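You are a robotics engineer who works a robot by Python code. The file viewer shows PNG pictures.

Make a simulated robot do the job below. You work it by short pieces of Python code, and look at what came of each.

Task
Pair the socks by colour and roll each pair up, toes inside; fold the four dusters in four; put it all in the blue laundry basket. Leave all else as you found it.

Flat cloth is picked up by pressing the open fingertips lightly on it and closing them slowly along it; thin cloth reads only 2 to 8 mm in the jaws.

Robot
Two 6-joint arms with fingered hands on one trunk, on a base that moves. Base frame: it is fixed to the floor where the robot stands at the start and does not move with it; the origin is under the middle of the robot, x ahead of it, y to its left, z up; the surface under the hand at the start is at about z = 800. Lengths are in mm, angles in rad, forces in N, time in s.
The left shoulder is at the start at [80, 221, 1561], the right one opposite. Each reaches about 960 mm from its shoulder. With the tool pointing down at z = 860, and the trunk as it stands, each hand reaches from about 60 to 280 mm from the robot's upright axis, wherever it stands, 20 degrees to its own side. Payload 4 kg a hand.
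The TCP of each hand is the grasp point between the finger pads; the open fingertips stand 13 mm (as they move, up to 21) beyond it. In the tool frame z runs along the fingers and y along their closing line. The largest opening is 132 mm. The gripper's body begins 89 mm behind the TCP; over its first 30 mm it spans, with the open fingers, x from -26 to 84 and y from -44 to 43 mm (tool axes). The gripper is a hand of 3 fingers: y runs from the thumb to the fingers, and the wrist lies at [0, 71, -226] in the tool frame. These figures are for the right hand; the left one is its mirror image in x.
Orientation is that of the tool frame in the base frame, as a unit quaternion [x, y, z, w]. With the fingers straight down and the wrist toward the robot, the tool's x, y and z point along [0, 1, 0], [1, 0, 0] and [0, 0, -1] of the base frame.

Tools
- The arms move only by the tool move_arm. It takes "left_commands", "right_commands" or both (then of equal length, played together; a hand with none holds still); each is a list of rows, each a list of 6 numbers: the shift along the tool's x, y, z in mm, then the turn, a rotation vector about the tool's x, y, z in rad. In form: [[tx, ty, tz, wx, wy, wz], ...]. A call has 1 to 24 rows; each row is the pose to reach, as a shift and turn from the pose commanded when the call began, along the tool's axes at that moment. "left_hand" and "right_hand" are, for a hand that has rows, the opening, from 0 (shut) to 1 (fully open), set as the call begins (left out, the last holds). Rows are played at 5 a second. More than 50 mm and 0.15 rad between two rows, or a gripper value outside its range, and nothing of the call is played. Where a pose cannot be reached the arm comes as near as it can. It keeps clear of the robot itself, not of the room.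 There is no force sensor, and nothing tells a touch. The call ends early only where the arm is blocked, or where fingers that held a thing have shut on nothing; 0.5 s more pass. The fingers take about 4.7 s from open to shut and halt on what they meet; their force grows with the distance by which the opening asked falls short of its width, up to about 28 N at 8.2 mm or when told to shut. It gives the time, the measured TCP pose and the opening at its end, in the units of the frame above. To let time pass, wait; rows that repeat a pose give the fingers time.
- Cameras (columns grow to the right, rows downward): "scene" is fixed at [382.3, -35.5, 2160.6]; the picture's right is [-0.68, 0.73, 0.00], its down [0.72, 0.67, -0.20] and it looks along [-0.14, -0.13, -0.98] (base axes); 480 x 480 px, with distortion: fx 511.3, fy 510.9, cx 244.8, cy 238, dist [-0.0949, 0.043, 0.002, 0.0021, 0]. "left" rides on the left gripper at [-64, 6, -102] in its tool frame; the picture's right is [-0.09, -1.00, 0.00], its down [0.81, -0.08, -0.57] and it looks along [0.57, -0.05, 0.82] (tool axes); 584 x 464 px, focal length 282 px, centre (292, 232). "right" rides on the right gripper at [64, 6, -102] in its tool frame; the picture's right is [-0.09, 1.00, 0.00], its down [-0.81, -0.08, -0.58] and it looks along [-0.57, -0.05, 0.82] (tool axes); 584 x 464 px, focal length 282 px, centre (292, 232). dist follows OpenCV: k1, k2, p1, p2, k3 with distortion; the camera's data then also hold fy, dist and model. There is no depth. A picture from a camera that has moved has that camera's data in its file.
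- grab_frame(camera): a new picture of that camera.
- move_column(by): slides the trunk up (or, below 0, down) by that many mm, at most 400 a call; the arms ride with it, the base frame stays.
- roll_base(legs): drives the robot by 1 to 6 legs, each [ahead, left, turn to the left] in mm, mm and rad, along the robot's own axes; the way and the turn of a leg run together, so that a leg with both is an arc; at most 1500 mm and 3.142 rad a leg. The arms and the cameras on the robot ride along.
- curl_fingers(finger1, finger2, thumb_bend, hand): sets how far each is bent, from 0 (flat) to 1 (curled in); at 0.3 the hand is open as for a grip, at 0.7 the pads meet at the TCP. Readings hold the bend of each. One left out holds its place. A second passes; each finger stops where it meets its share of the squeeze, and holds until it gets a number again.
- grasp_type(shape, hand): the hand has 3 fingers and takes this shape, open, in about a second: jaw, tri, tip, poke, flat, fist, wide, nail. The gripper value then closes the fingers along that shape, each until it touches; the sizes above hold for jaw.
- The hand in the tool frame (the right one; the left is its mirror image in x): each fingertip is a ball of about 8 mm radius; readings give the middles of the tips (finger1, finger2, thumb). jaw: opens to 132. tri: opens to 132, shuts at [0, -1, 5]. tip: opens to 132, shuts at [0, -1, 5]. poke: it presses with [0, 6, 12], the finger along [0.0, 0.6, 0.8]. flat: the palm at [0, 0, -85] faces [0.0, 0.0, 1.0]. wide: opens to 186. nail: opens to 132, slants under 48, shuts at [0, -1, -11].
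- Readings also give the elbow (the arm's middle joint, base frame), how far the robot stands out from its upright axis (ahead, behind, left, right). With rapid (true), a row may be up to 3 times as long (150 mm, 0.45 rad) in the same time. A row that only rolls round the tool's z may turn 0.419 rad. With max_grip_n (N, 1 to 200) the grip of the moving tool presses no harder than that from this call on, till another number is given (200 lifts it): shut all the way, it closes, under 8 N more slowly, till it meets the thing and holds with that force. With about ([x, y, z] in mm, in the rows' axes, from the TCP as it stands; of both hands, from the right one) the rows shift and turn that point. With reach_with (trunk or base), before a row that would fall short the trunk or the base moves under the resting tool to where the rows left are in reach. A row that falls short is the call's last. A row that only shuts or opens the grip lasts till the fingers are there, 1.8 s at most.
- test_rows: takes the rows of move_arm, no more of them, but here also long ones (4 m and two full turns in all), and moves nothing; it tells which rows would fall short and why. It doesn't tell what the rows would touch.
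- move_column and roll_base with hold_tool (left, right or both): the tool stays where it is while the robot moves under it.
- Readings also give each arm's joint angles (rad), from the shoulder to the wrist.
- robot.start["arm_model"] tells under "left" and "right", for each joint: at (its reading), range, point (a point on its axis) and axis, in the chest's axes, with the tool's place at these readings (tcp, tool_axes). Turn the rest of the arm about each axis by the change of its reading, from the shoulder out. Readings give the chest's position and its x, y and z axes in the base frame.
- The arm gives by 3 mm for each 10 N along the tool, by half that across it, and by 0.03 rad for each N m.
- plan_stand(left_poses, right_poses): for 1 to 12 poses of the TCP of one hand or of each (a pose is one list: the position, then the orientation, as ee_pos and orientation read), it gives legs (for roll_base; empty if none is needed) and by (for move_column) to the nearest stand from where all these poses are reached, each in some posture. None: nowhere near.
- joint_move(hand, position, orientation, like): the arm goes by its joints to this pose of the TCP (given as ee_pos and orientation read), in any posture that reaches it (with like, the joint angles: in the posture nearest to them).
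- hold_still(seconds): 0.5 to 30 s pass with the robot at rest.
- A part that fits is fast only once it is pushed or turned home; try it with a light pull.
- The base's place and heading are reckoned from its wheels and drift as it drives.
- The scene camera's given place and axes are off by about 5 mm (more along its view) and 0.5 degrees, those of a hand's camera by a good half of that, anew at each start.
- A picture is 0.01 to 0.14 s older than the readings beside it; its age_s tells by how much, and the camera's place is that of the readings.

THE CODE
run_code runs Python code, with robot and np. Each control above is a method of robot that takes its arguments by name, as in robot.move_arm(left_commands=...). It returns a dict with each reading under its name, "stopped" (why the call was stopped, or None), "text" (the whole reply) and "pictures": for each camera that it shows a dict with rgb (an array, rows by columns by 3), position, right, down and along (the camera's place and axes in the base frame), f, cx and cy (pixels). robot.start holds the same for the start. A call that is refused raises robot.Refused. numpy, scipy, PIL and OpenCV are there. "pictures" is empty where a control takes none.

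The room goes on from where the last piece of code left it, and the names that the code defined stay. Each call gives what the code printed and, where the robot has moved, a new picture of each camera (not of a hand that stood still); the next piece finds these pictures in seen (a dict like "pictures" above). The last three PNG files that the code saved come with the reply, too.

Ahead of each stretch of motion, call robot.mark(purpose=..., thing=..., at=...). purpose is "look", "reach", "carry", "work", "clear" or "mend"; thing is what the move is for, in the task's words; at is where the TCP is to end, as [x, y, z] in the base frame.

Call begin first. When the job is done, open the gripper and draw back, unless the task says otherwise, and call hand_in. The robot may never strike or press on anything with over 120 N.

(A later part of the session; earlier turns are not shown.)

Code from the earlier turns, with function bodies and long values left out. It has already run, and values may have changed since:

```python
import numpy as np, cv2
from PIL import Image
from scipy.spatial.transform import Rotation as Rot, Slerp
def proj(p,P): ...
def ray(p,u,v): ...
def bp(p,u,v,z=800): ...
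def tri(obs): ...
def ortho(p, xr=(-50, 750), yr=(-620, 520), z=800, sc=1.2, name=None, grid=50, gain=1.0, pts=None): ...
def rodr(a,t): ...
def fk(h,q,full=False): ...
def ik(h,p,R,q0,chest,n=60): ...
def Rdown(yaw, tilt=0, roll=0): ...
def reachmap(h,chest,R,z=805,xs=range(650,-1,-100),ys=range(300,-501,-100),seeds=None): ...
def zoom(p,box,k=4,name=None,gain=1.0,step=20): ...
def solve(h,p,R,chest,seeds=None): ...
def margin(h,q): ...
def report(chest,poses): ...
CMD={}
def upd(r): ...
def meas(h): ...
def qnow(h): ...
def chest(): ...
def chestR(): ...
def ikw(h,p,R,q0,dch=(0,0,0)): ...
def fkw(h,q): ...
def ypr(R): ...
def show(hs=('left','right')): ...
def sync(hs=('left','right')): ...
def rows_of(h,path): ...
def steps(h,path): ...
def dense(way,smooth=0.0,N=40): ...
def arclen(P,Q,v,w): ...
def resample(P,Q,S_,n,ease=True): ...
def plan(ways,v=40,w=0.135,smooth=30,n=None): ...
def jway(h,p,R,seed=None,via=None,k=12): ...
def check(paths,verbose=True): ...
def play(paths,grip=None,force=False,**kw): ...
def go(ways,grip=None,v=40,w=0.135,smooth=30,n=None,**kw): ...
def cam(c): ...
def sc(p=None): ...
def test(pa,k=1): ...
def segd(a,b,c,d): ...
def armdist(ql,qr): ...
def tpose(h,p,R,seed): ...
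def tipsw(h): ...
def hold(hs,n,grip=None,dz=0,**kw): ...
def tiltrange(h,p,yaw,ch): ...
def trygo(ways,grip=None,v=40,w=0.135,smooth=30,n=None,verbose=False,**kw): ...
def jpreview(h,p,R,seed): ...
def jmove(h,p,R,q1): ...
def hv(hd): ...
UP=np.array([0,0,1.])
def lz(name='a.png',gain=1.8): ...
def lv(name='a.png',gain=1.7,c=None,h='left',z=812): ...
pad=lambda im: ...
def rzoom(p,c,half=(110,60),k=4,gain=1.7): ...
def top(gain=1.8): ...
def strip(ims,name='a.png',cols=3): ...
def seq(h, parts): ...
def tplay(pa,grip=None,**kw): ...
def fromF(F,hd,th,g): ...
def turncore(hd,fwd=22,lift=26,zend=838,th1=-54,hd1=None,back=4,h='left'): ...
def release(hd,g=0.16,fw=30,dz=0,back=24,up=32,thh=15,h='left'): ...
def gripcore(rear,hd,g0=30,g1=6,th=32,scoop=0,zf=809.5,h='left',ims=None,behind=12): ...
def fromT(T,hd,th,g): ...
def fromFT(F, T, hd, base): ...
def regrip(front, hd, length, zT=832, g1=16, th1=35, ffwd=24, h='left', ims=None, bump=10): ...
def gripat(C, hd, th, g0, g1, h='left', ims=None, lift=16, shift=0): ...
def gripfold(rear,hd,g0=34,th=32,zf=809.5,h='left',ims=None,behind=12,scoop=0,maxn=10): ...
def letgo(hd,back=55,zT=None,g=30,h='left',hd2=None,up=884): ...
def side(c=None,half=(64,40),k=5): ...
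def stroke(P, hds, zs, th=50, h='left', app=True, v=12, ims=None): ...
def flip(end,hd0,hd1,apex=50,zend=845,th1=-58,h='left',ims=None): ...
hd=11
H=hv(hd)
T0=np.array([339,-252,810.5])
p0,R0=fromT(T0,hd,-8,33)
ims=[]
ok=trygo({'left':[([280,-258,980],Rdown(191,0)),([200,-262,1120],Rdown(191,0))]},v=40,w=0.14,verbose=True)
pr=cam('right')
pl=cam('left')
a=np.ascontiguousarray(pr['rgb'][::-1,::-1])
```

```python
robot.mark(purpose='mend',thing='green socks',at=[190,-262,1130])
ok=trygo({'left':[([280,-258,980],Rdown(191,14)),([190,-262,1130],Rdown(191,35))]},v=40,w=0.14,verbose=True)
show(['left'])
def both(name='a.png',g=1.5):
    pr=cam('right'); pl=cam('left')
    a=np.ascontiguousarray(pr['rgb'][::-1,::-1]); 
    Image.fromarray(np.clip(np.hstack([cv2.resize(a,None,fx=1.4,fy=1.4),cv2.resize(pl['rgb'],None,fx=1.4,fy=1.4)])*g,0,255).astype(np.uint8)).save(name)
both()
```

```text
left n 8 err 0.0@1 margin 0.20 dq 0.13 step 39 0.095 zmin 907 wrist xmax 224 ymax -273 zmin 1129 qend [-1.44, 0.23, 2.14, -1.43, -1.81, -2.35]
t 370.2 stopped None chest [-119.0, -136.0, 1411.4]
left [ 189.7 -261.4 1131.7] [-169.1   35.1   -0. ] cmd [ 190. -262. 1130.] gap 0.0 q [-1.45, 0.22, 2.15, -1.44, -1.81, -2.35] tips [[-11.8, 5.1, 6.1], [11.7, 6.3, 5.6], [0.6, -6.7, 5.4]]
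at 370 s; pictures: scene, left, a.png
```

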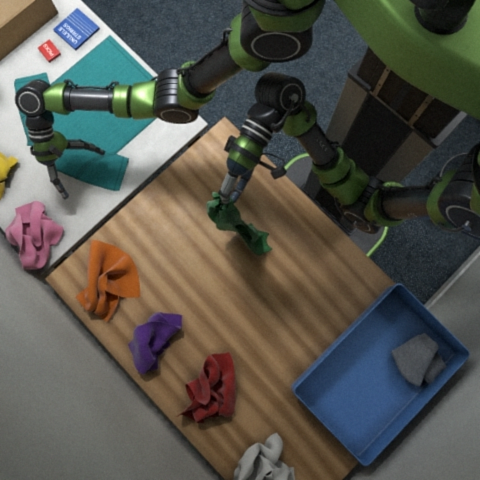

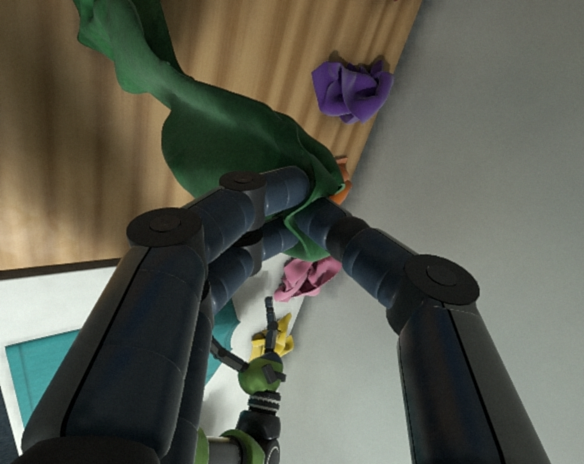

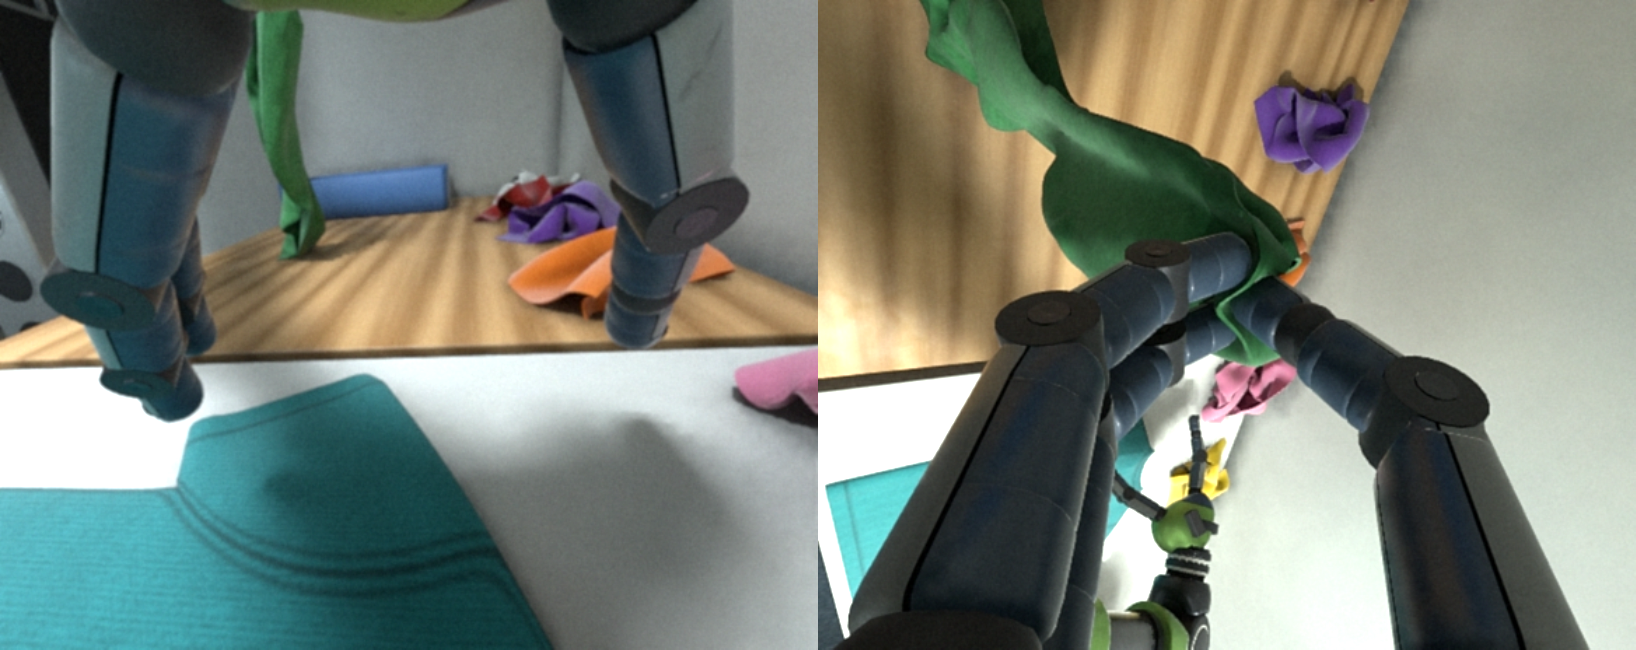

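```python
ps=sc();pr=cam('right');pl=cam('left')
a=zoom(ps,(190,170,300,280),6,gain=1.8,step=10)
rr=dict(pr);rr['rgb']=np.ascontiguousarray(pr['rgb'][::-1,::-1])
b=zoom(rr,(150,0,270,220),3,gain=1.6,step=20)
c=zoom(pl,(50,0,270,220),3,gain=1.8,step=20)
Image.fromarray(np.hstack([a,b,c])).save('a.png')
print(bp(ps,268,250,803),bp(pr,583-207,463-185,801))
```

```text
[ 158.1240223  -149.10840908  803.        ] [ 166.27307602 -233.3282481   801.        ]
at 372 s; pictures: a.png
```

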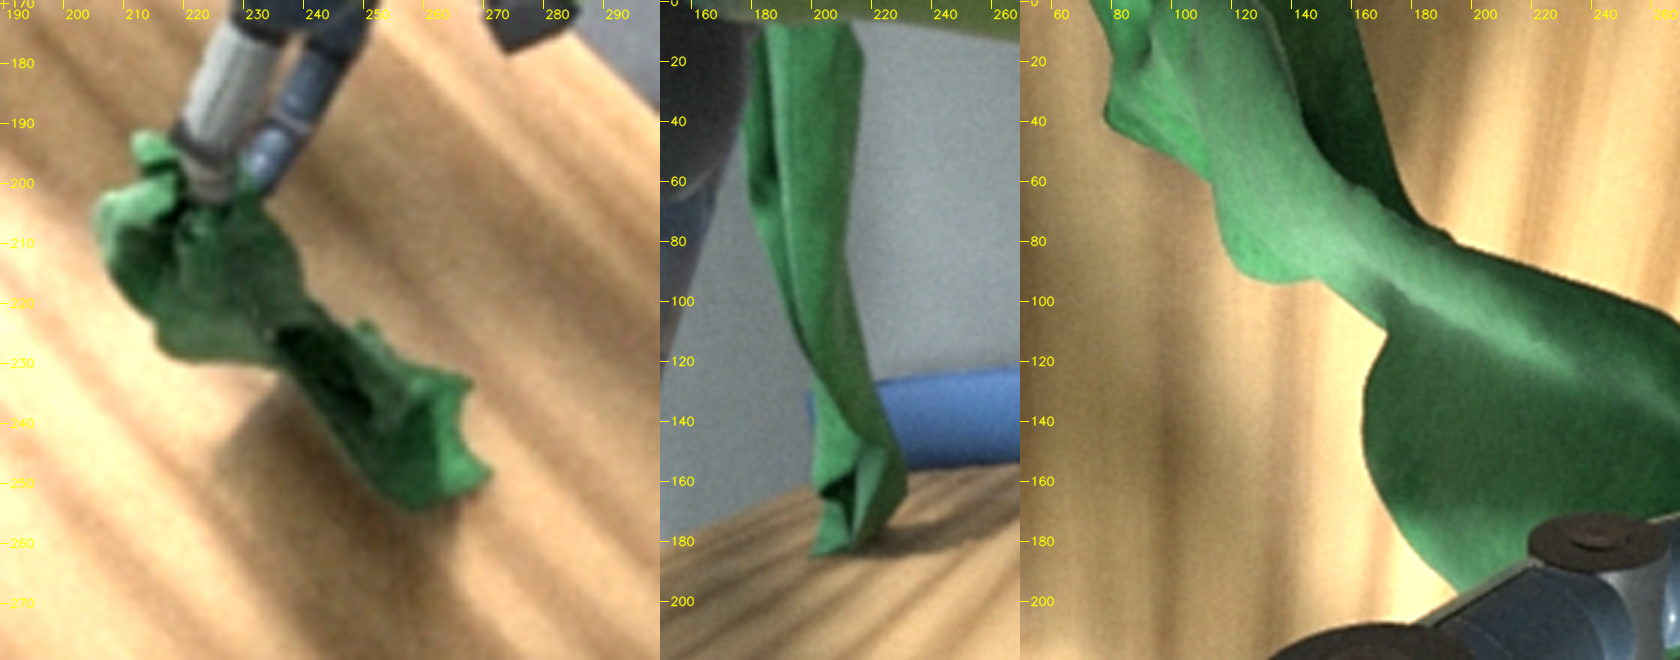

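```python
robot.mark(purpose='mend',thing='green socks',at=[85,-270,1205])
ok=trygo({'left':[([170,-264,1190],Rdown(191,44)),([85,-270,1205],Rdown(191,52))]},v=25,w=0.14,verbose=True)
show(['left'])
ps=sc();pr=cam('right');pl=cam('left')
a=zoom(ps,(210,140,320,250),6,gain=1.8,step=10)
rr=dict(pr);rr['rgb']=np.ascontiguousarray(pr['rgb'][::-1,::-1])
b=zoom(rr,(100,0,270,220),3,gain=1.6,step=20)
c=zoom(pl,(50,0,270,220),3,gain=1.8,step=20)
Image.fromarray(np.hstack([a,b,c])).save('a.png')
```

```text
left n 7 err 0.3@0 margin 0.08 dq 0.09 step 24 0.064 zmin 1144 wrist xmax -4 ymax -299 zmin 1281 qend [-1.79, 0.3, 2.09, -1.9, -1.82, -2.44]
NOT PLAYED: ['left hand would fall short: row 2, 3, 4 (row 2: the arm would meet the other arm; short by 5.0 mm and 0.017 rad; another posture of the arm reaches the last pose; with reach_with the robot looks for a place from which the rows are in reach)']
t 370.2 stopped None chest [-119.0, -136.0, 1411.4]
left [ 189.7 -261.4 1131.7] [-169.1   35.1   -0. ] cmd [ 190. -262. 1130.] gap 0.0 q [-1.45, 0.22, 2.15, -1.44, -1.81, -2.35] tips [[-11.8, 5.1, 6.1], [11.7, 6.3, 5.6], [0.6, -6.7, 5.4]]
at 372 s; pictures: scene, a.png
```

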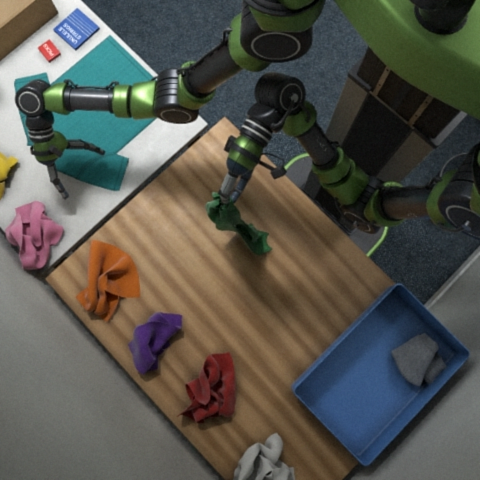

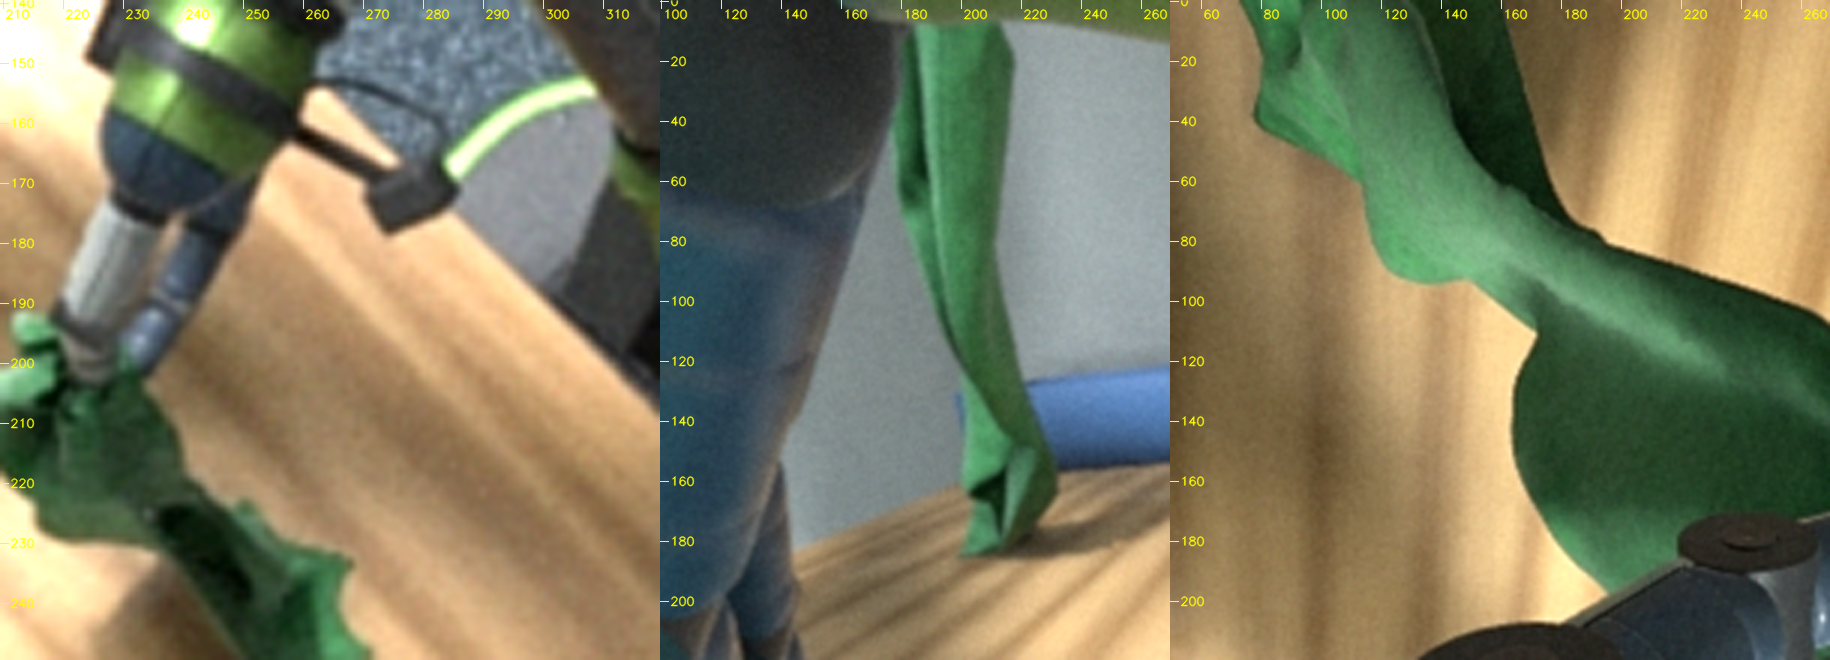

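```python
def tst(ways,v=40,w=0.135,smooth=30,verbose=True):
    pa=plan(ways,v,w,smooth); check(pa,verbose)
    N=len(next(iter(pa.values())));k=-(-N//24);idx=list(range(N-1,-1,-k))[::-1]
    t=robot.test_rows(**{h+'_commands':rows_of(h,[pa[h][i] for i in idx]) for h in pa})['text']
    print('   ',[l[:200] for l in t.split('\n') if 'fingertips' not in l]); return t.startswith('every')
for pe,yw,t in (([100,-200,1200],191,52),([100,-170,1200],200,55),([90,-200,1200],180,50),([90,-220,1200],170,50),([110,-220,1200],160,50)):
    print(pe,yw,t); tst({'left':[([165,-235,1180],Rdown((191+yw)/2,44)),(pe,Rdown(yw,t))]},25)
print(fk('left',qnow('left'),True)[2]@chestR().T+chest())
print(fk('right',qnow('right'),True)[2]@chestR().T+chest())
```

```text
[100, -200, 1200] 191 52
left n 7 err 0.2@6 margin 0.08 dq 0.08 step 23 0.059 zmin 1141 wrist xmax -4 ymax -242 zmin 1279 qend [-1.79, 0.14, 2.31, -1.92, -1.81, -2.49]
    ['every row is in reach']
[100, -170, 1200] 200 55
left n 8 err 0.2@0 margin 0.10 dq 0.10 step 22 0.064 zmin 1141 wrist xmax -3 ymax -247 zmin 1271 qend [-1.77, 0.12, 2.28, -2.06, -1.86, -2.5]
    ['every row is in reach']
[90, -200, 1200] 180 50
left n 7 err 0.3@6 margin 0.01 dq 0.09 step 24 0.072 zmin 1142 wrist xmax -6 ymax -200 zmin 1279 qend [-1.86, 0.07, 2.43, -1.81, -1.75, -2.52]
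    ['every row is in reach']
[90, -220, 1200] 170 50
left n 7 err 0.2@6 margin 0.00 dq 0.09 step 23 0.090 zmin 1141 wrist xmax -6 ymax -182 zmin 1279 qend [-1.87, 0.03, 2.48, -1.67, -1.64, -2.51]
    ['left hand would fall short: row 7 (row 7: joint 1 at its end (1 is at the shoulder); short by 5.0 mm and 0.017 rad; no clear posture reaches the last pose from here; it does with the base 0.0 mm ahead']
[110, -220, 1200] 160 50
left n 6 err 14.4@5 margin 0.00 dq 0.11 step 24 0.123 zmin 1142 wrist xmax -7 ymax -154 zmin 1279 qend [-1.79, -0.08, 2.57, -1.47, -1.5, -2.52]
    ['left hand would fall short: row 5, 6 (row 5: joint 3 at its end (1 is at the shoulder); short by 3.0 mm and 0.017 rad; the last pose is in reach with the trunk moved by 50.0 mm; with reach_with the ro']
[[-4.23963767e+01  8.69136812e+01  1.51530984e+03]
 [-4.22980512e+01  8.69126886e+01  1.41170926e+03]
 [-2.82866664e+01 -3.27703295e+01  1.05461897e+03]
 [-1.67314472e+01 -1.35132062e+02  1.10764012e+03]
 [ 1.19732561e+00 -2.94700183e+02  1.27586225e+03]
 [ 6.77164095e+01 -2.81884650e+02  1.25818589e+03]]
[[ -44.07440163 -354.78366447 1515.171879  ]
 [ -43.93664344 -354.79004491 1411.57134337]
 [  87.52760207 -510.83785821 1094.64806857]
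 [ 158.2801443  -595.2294238  1058.83366607]
 [ 307.73418234 -773.41095457 1063.45888017]
 [ 346.99861171 -739.62319566 1016.36098283]]
at 372 s; pictures: scene
```

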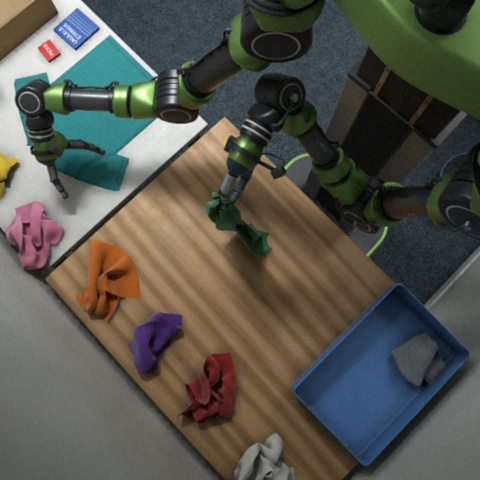

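```python
robot.mark(purpose='mend',thing='green socks',at=[100,-205,1200])
ok=trygo({'left':[([165,-238,1182],Rdown(192,44)),([100,-205,1200],Rdown(193,53))]},v=25,w=0.14,verbose=True)
show(['left'])
def hangview():
    ps=sc();pr=cam('right');pl=cam('left')
    uv=proj(ps,meas('left')[0]-[0,0,100]).astype(int)
    a=zoom(ps,(uv[0]-55,uv[1]-55,uv[0]+55,uv[1]+55),6,gain=1.8,step=10)
    rr=dict(pr);rr['rgb']=np.ascontiguousarray(pr['rgb'][::-1,::-1])
    b=zoom(rr,(100,0,270,220),3,gain=1.6,step=20)
    c=zoom(pl,(20,0,240,220),3,gain=1.8,step=20)
    Image.fromarray(np.hstack([a,b,c])).save('a.png')
hangview()
```

```text
left n 7 err 0.2@0 margin 0.08 dq 0.09 step 22 0.058 zmin 1141 wrist xmax -4 ymax -255 zmin 1279 qend [-1.78, 0.16, 2.26, -1.95, -1.82, -2.48]
t 374.0 stopped None chest [-119.4, -135.9, 1411.4]
left [  99.8 -204.6 1201.3] [-166.8   53.     0.2] cmd [ 100. -205. 1200.] gap 0.0 q [-1.79, 0.16, 2.27, -1.96, -1.82, -2.48] tips [[-11.8, 5.1, 6.1], [11.7, 6.3, 5.6], [0.6, -6.7, 5.4]]
at 374 s; pictures: scene, left, a.png
```

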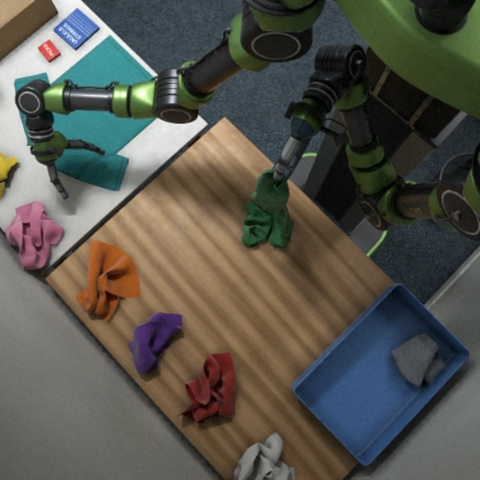

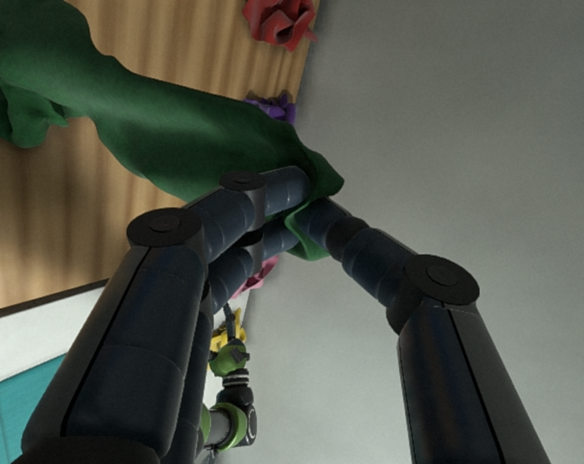

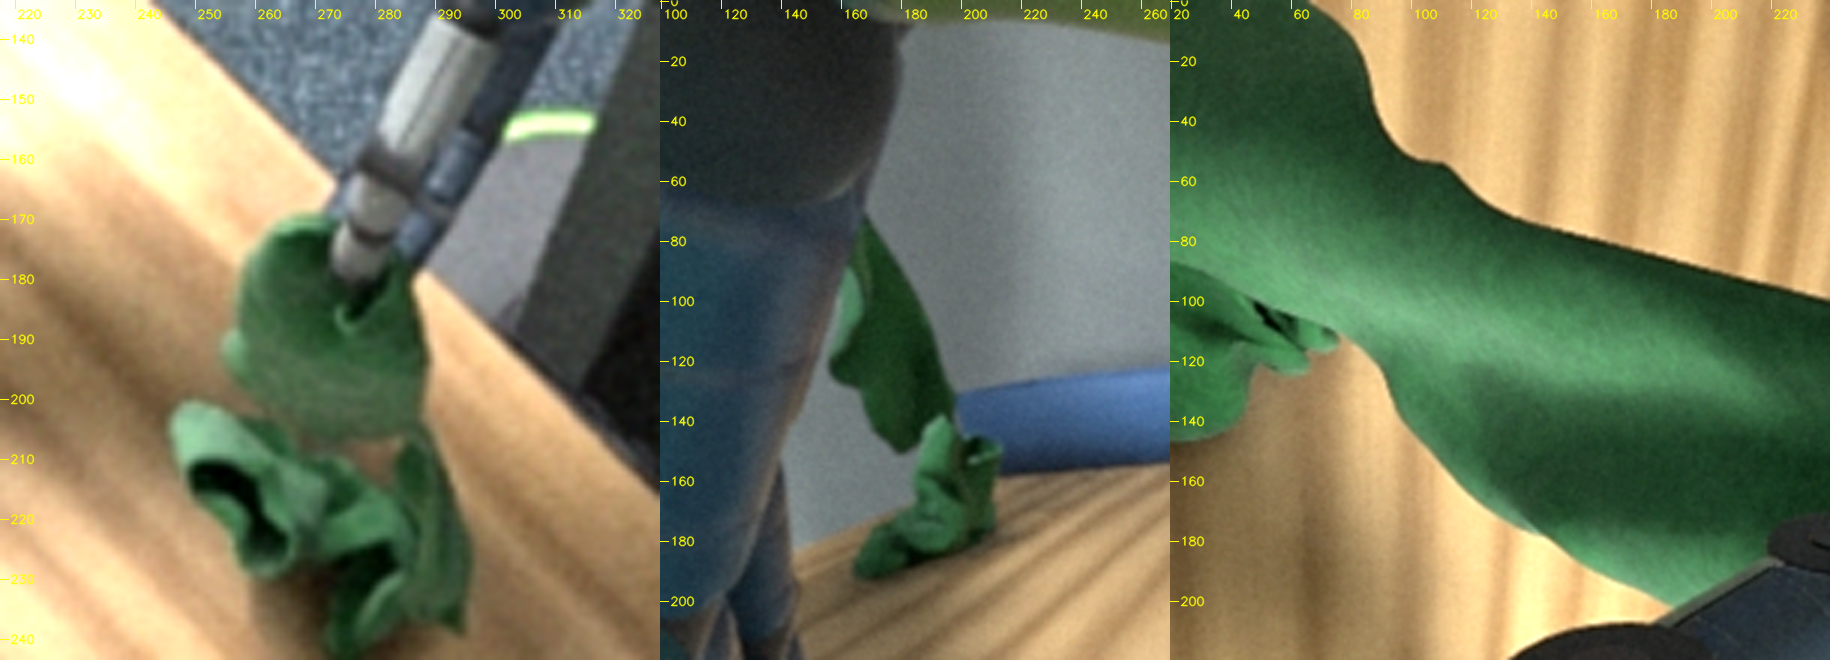

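```python
hangview()
ortho(sc(),xr=(0,450),yr=(-400,100),z=810,sc=2.4,name='b.png',gain=1.5)
show(['left'])
```

```text
t 374.0 stopped None chest [-119.4, -135.9, 1411.4]
left [  99.8 -204.6 1201.3] [-166.8   53.     0.2] cmd [ 100. -205. 1200.] gap 0.0 q [-1.79, 0.16, 2.27, -1.96, -1.82, -2.48] tips [[-11.8, 5.1, 6.1], [11.7, 6.3, 5.6], [0.6, -6.7, 5.4]]
at 378 s; pictures: a.png, b.png
```

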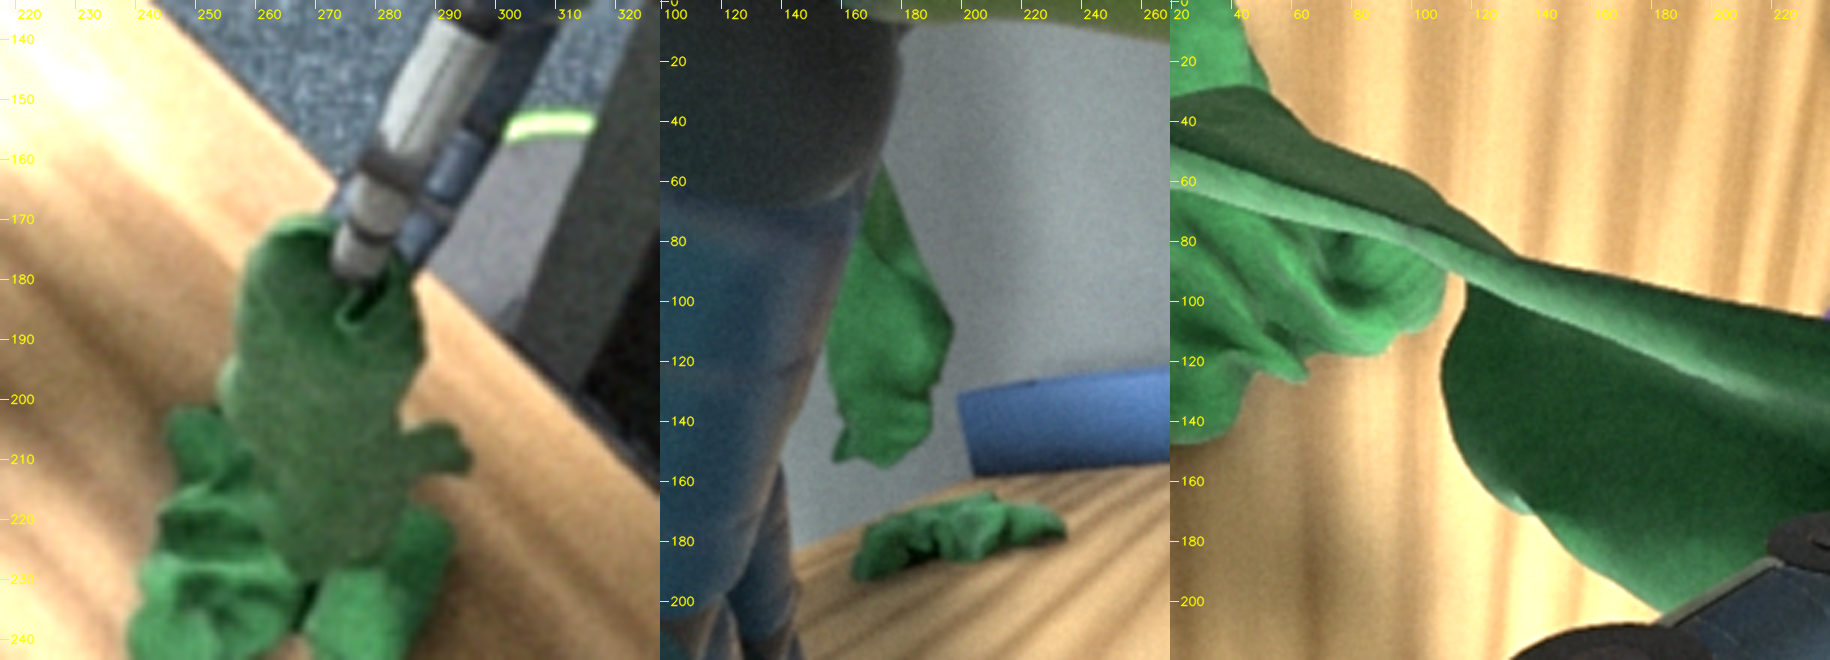

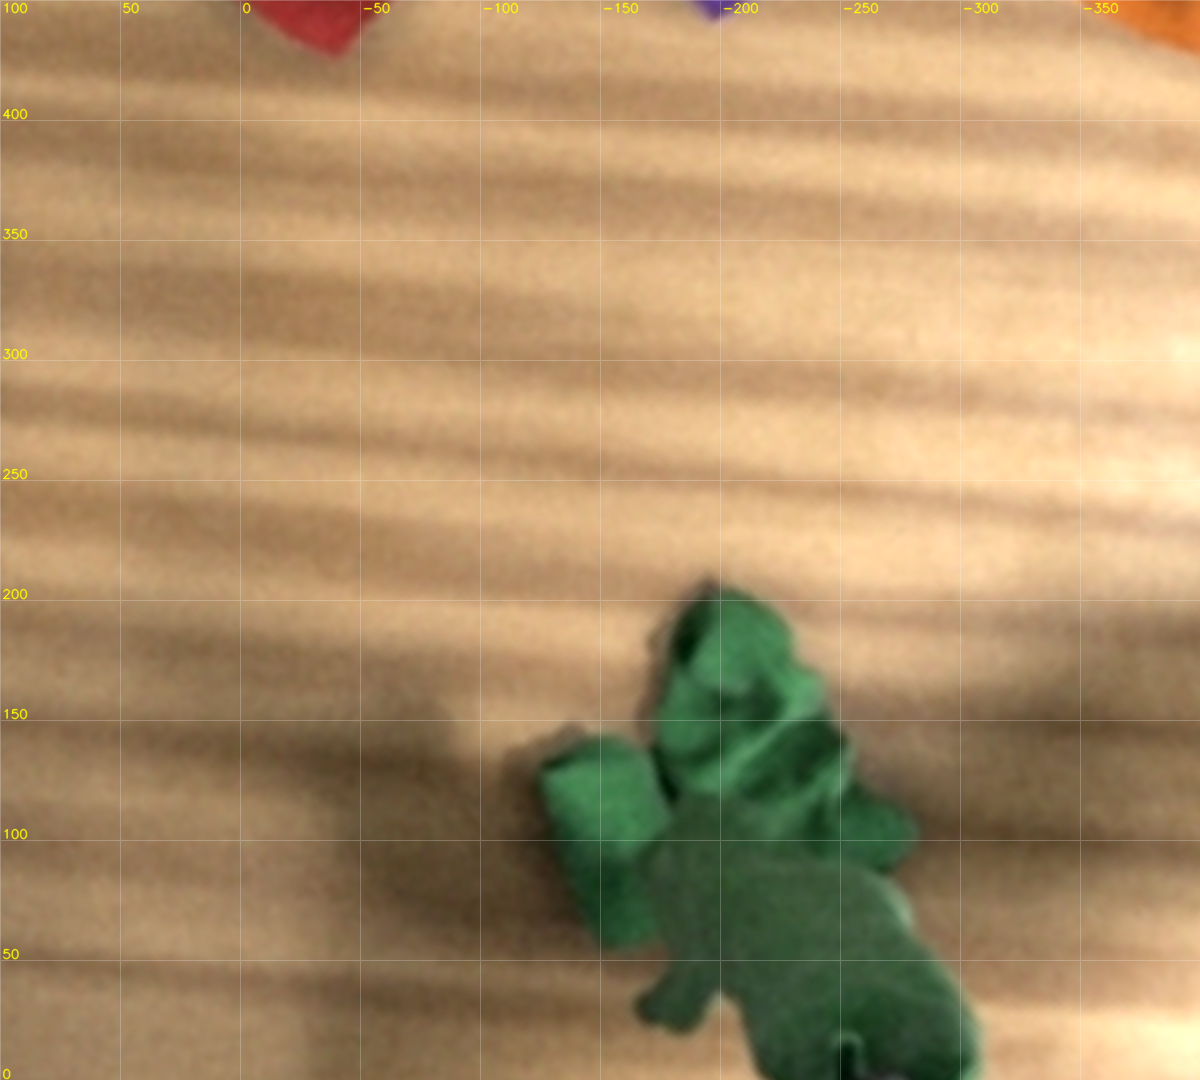

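```python
hangview()
Image.fromarray(np.clip(cv2.resize(cam('left')['rgb'],None,fx=2,fy=2)*1.6,0,255).astype(np.uint8)).save('b.png')
pr=cam('right');ps=sc()
# toe ends in the right camera (flipped picture coordinates) on the plane y=-190
for u,v in ((158,152),(175,155),(190,140),(197,108),(155,115)):
    o,d=ray(pr,583-u,463-v) if isinstance(ray(pr,1,1),tuple) else (np.array(pr['position']),ray(pr,583-u,463-v))
    print(u,v,[np.round(o+d*(yy-o[1])/d[1]) for yy in (-200,-150)])
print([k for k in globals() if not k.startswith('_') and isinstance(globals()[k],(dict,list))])
```

```text
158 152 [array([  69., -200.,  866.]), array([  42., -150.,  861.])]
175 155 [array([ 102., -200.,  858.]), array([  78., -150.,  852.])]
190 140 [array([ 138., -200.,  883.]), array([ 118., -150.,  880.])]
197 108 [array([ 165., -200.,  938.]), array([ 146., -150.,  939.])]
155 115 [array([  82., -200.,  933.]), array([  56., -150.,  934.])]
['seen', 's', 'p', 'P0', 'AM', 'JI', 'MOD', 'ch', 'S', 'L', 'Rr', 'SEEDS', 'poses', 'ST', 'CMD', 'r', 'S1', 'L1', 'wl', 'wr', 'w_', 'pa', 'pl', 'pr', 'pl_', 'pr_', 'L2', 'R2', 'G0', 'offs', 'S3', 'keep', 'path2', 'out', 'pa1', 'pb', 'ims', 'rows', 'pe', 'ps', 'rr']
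at 378 s; pictures: a.png, b.png
```

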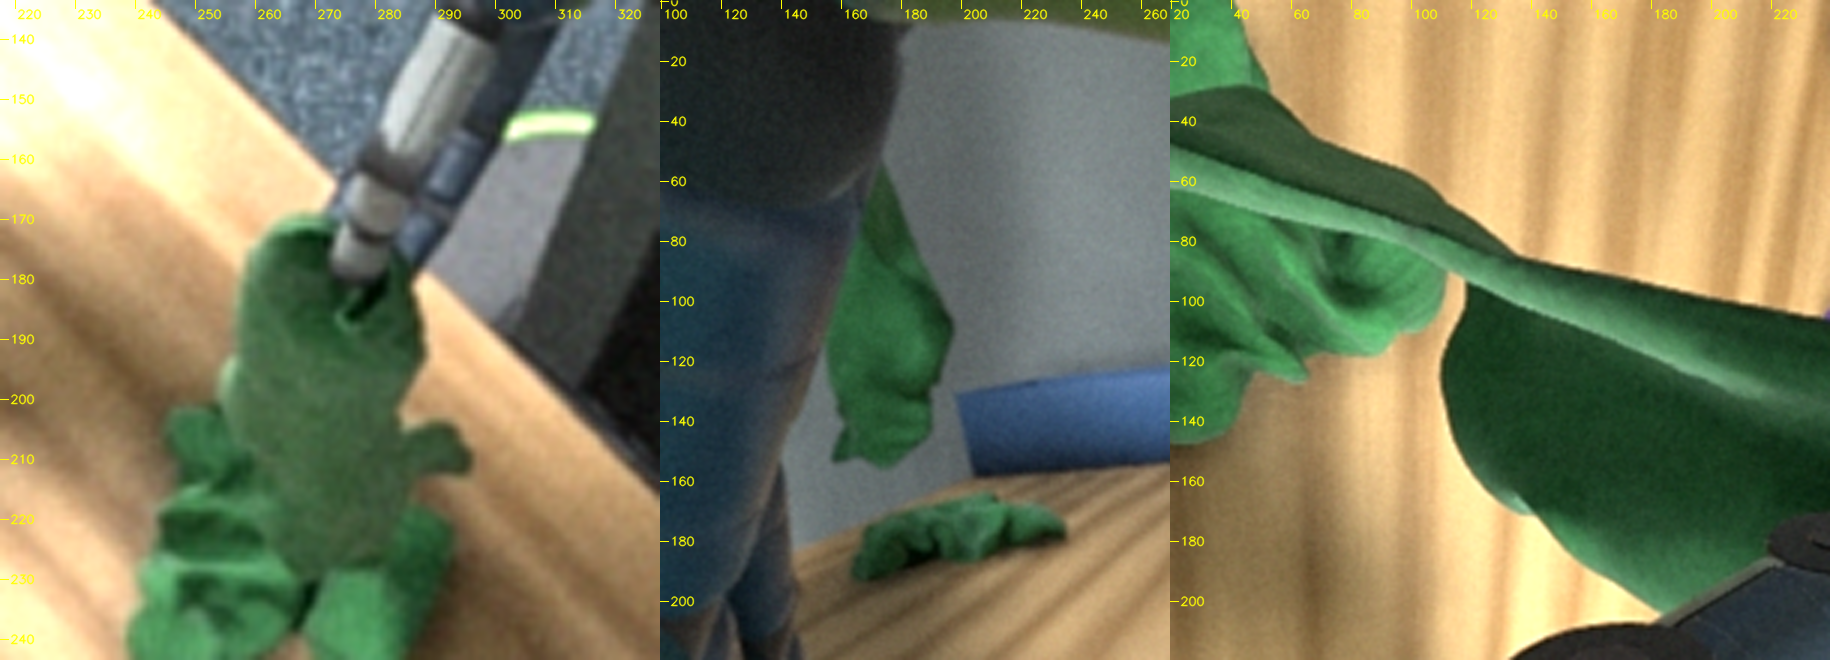

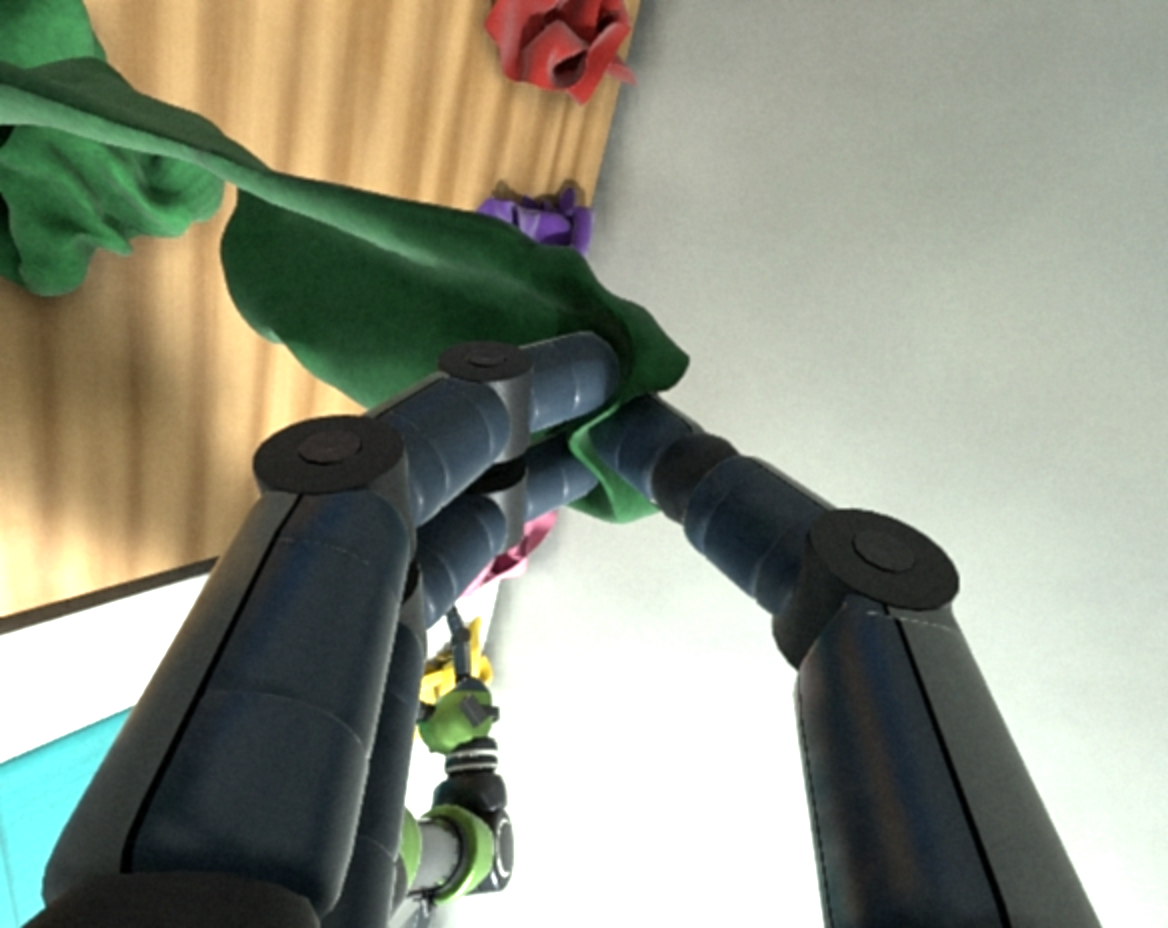

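```python
p0=sc(robot.start['pictures']['scene'])
ortho(p0,xr=(-20,450),yr=(-520,160),z=802,sc=2.0,name='a.png',gain=1.5)
```

```text
at 378 s; pictures: a.png
```

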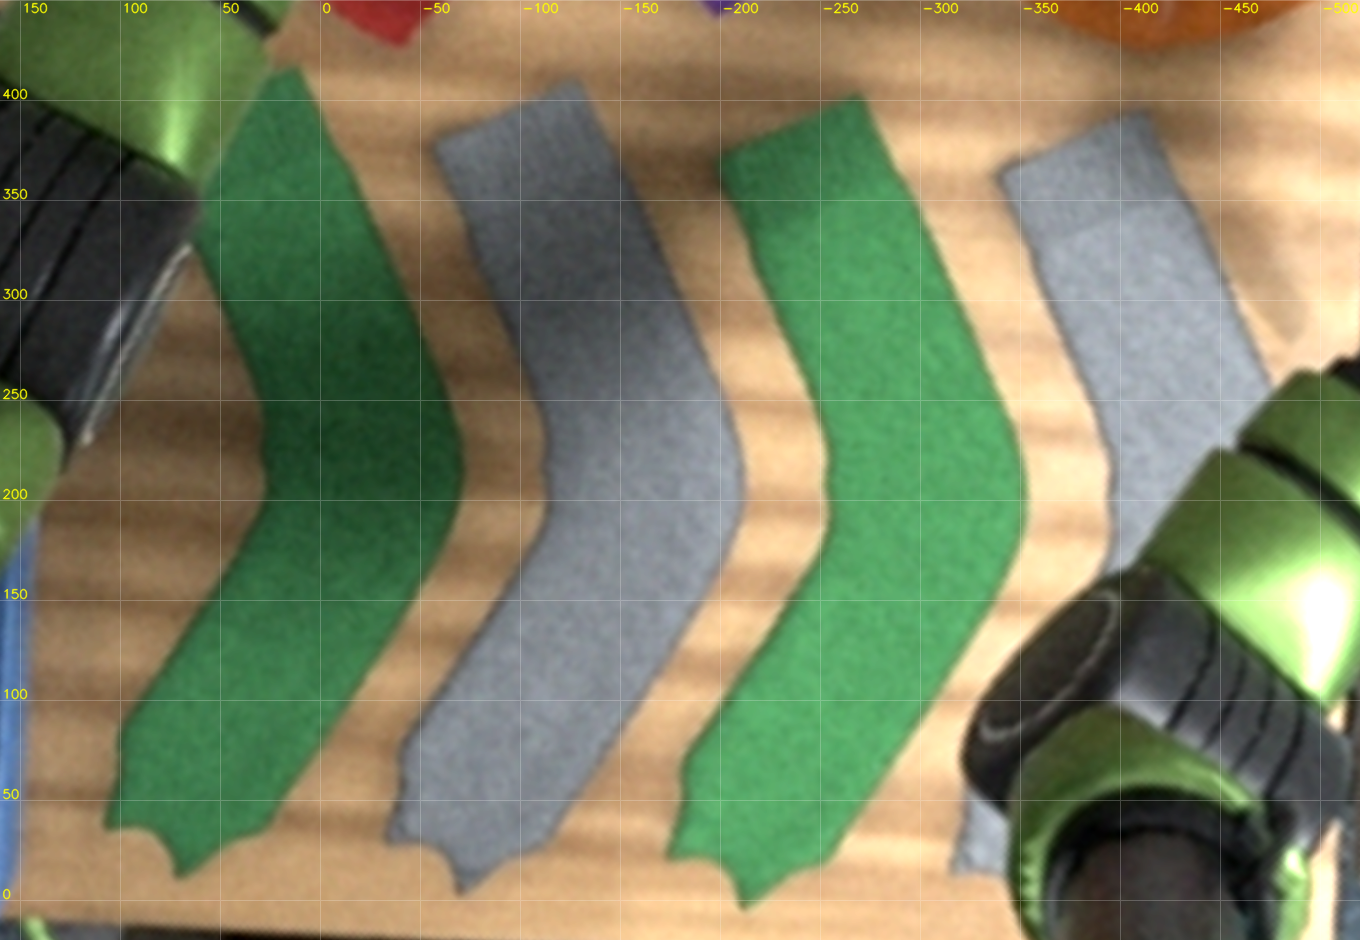

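```python
def tposes(h,poses,shift=(0,0,0),label=''):
    # test a chain of poses as if the base/trunk were displaced by shift
    sh=np.array(shift,float)
    P=[(np.array(p,float)-sh,R) for p,R in poses]
    q=qnow(h);out=[]
    prev=CMD[h]
    for (p,R) in P:
        rows=plan({h:[(p,R)]},60,0.2,1)[h] if False else None
        for f in np.linspace(0.2,1,5):
            Rm=prev[1]@Rot.from_rotvec(Rot.from_matrix(prev[1].T@R).as_rotvec()*f).as_matrix()
            q,e=ikw(h,prev[0]+(p-prev[0])*f,Rm,q)
        prev=(p,R);out.append('%.0f/%.2f'%(e,margin(h,q)))
    t=robot.test_rows(**{h+'_commands':rows_of(h,P)})['text']
    print(label,' '.join(out),[l[:230] for l in t.split('\n') if 'fingertips' not in l]); return t.startswith('every')
def recipe(toe,hf,hl,L1=205,L2=195):
    toe=np.r_[toe,0.];heel=toe+hv(hf)*L1
    def at(s):
        p=toe+hv(hf)*min(s,L1)+hv(hl)*max(0,s-L1); k=np.clip((s-L1+50)/100,0,1); return p,hf+(hl-hf)*k
    out=[]
    for s0,s1,th in ((0,110,10),(65,175,30),(110,230,32),(180,300,32),(255,370,32)):
        p,hd=at(s0);out.append(fromF(p+UP*810,hd,th,36))
        p,hd=at((s0+s1)/2);out.append((p+UP*870,Rdown(hd+180,-30)))
        p,hd=at(s1);out.append((p+UP*845,Rdown(hd+180,-58)))
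        out.append((p+UP*880-30*hv(hd),Rdown(hd+180,0)))
    return out,heel,at(L1+L2)[0]
for toe,hf in (((45,-40),-20),((55,-50),-12)):
    P,heel,cuff=recipe(toe,hf,hf+56);print(toe,heel,cuff)
    for b in ((-200,-70),(-160,-70),(-121.6,-132.6),(-121,-70)):
        sh=(b[0]+121.6,b[1]+132.6,0)
        tposes('left',[([230,-100,950],Rdown(185,10))]+P[:12],sh,str(b)+' A')
        tposes('left',[([230,-100,950],Rdown(185,10))]+P[12:],sh,str(b)+' B')
```

```text
(45, -40) [ 237.63698726 -110.11412938    0.        ] [395.39530116   4.50399482   0.        ]
(-200, -70) A 0/0.51 0/0.47 0/0.20 0/0.12 0/0.35 0/0.60 0/0.15 0/0.22 0/0.49 0/0.66 0/0.25 0/0.33 0/0.45 ['every row is in reach']
(-200, -70) B 0/0.51 0/0.82 0/0.32 0/0.40 0/0.41 0/0.52 0/0.36 12/0.00 1159/0.00 ['left hand would fall short: row 8 (row 8: the arm is stretched; short by 3.0 mm and 0.017 rad; another posture of the arm reaches the last pose; with reach_with the robot looks for a place from which the rows are in reach)']
(-160, -70) A 0/0.43 0/0.44 0/0.28 0/0.12 0/0.34 0/0.56 0/0.21 0/0.20 0/0.49 0/0.63 0/0.30 0/0.26 0/0.40 ['every row is in reach']
(-160, -70) B 0/0.43 0/0.77 0/0.28 0/0.30 0/0.36 0/0.44 0/0.31 0/0.42 0/0.46 ['every row is in reach']
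(-121.6, -132.6) A 0/0.25 0/0.37 0/0.22 0/0.06 0/0.21 0/0.33 0/0.14 0/0.11 0/0.33 0/0.47 0/0.23 0/0.16 0/0.42 ['every row is in reach']
(-121.6, -132.6) B 0/0.25 0/0.64 0/0.25 0/0.21 0/0.38 0/0.45 0/0.27 0/0.27 0/0.49 ['every row is in reach']
(-121, -70) A 0/0.37 0/0.35 0/0.29 0/0.10 0/0.30 0/0.32 0/0.28 0/0.16 0/0.43 0/0.52 0/0.30 0/0.21 0/0.35 ['every row is in reach']
(-121, -70) B 0/0.37 0/0.69 0/0.25 0/0.25 0/0.31 0/0.36 0/0.27 0/0.31 0/0.42 ['every row is in reach']
(55, -50) [255.52025815 -92.62189662   0.        ] [395.79151922  42.83648562   0.        ]
(-200, -70) A 0/0.51 0/0.50 0/0.29 0/0.17 0/0.42 0/0.63 0/0.24 0/0.28 0/0.58 0/0.69 0/0.33 0/0.33 0/0.40 ['every row is in reach']
(-200, -70) B 0/0.51 0/0.86 0/0.31 0/0.38 0/0.36 0/0.44 0/0.34 0/0.32 0/0.47 ['every row is in reach']
(-160, -70) A 0/0.43 0/0.48 0/0.28 0/0.13 0/0.37 0/0.56 0/0.29 0/0.21 0/0.51 0/0.66 0/0.31 0/0.26 0/0.35 ['every row is in reach']
(-160, -70) B 0/0.43 0/0.81 0/0.27 0/0.30 0/0.31 0/0.37 0/0.29 0/0.38 0/0.42 ['every row is in reach']
(-121.6, -132.6) A 0/0.25 0/0.39 0/0.30 0/0.07 0/0.23 0/0.38 0/0.21 0/0.12 0/0.35 0/0.52 0/0.29 0/0.17 0/0.38 ['every row is in reach']
(-121.6, -132.6) B 0/0.25 0/0.67 0/0.25 0/0.21 0/0.34 0/0.39 0/0.26 0/0.26 0/0.45 ['every row is in reach']
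(-121, -70) A 0/0.37 0/0.38 0/0.28 0/0.10 0/0.32 0/0.35 0/0.29 0/0.16 0/0.45 0/0.55 0/0.29 0/0.22 0/0.30 ['every row is in reach']
(-121, -70) B 0/0.37 0/0.73 0/0.24 0/0.24 0/0.27 0/0.29 0/0.25 0/0.29 0/0.38 ['every row is in reach']
at 378 s; pictures: scene
```

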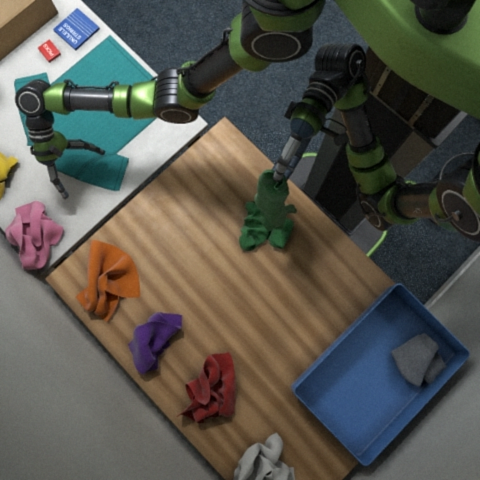

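```python
sh=(-43,62,0)
for y0,t0 in ((190,55),(175,50),(165,45),(165,30)):
    P=[([85,-60,1185],Rdown(y0,t0)),([125,-55,1135],Rdown(y0,t0-5)),([250,-35,990],Rdown(y0+12,20)),([385,0,835],Rdown(214,-20))]
    tposes('left',P,sh,str((y0,t0)))
```

```text
(190, 55) 0/0.06 0/0.08 0/0.35 0/0.54 ['every row is in reach']
(175, 50) 48/0.00 38/0.00 0/0.27 0/0.54 ['left hand would fall short: row 1, 2, 3 (row 1: joint 1, 3 at its end (1 is at the shoulder); short by 29.0 mm and 0.105 rad; another posture of the arm reaches the last pose; with reach_with the robot looks for a place from which']
(165, 45) 107/0.00 96/0.00 0/0.22 0/0.54 ['left hand would fall short: row 1, 2, 3 (row 1: joint 1, 3 at its end (1 is at the shoulder); short by 43.0 mm and 0.244 rad; another posture of the arm reaches the last pose; with reach_with the robot looks for a place from which']
(165, 30) 128/0.00 111/0.00 0/0.22 0/0.54 ['left hand would fall short: row 1, 2, 3 (row 1: joint 3 at its end (1 is at the shoulder); short by 49.0 mm and 0.332 rad; another posture of the arm reaches the last pose; with reach_with the robot looks for a place from which th']
at 378 s; pictures: scene
```

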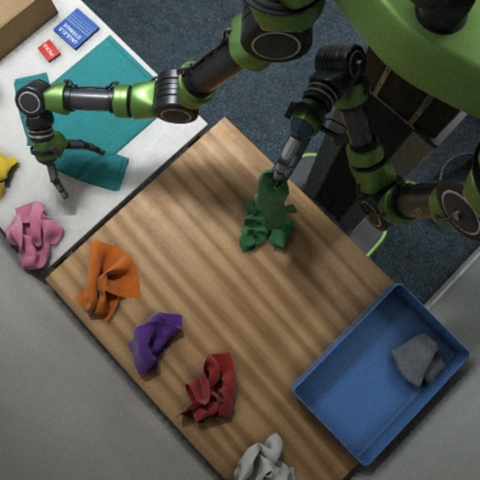

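```python
robot.mark(purpose='mend',thing='green sock',at=[40,-145,1200])
upd(robot.roll_base(legs=[[-60,62,0]]));sync();show(['left','right'])
W=[([48,-92,1182],Rdown(190,55)),([62,-78,1150],Rdown(190,54)),([110,-48,1102],Rdown(191,48)),([200,-32,1020],Rdown(196,30))]
tst({'left':W},25)
tst({'left':W+[([320,-12,905],Rdown(208,0)),([410,15,832],Rdown(214,-20))]},25)
hangview()
```

```text
t 379.6 stopped None chest [-177.6, -75.2, 1411.3]
left [  41.4 -143.4 1201.2] [-166.8   53.     0.2] cmd [  41.4 -143.4 1201.2] gap 0.0 q [-1.79, 0.16, 2.27, -1.96, -1.82, -2.49] tips [[-11.8, 5.1, 6.1], [11.7, 6.3, 5.6], [0.6, -6.7, 5.4]]
right [ 300.  -587.8  867.2] [-172.3   -2.   -31.9] cmd [ 300.  -587.8  867.2] gap 131.0 q [0.87, 0.47, 1.12, 0.83, -1.59, 2.37] tips [[11.8, 74.0, 4.8], [-11.8, 73.3, 5.1], [0.1, -75.7, 4.0]]
left n 13 err 0.0@1 margin 0.05 dq 0.11 step 24 0.063 zmin 1020 wrist xmax 33 ymax -80 zmin 1180 qend [-1.04, -0.23, 2.34, -1.14, -1.55, -2.16]
    ['every row is in reach']
left n 24 err 0.0@22 margin 0.06 dq 0.16 step 25 0.084 zmin 832 wrist xmax 419 ymax 21 zmin 1068 qend [-0.24, 0.43, 1.19, -0.26, -1.39, -2.29]
    ['every row is in reach']
at 380 s; pictures: scene, right, left, a.png
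```

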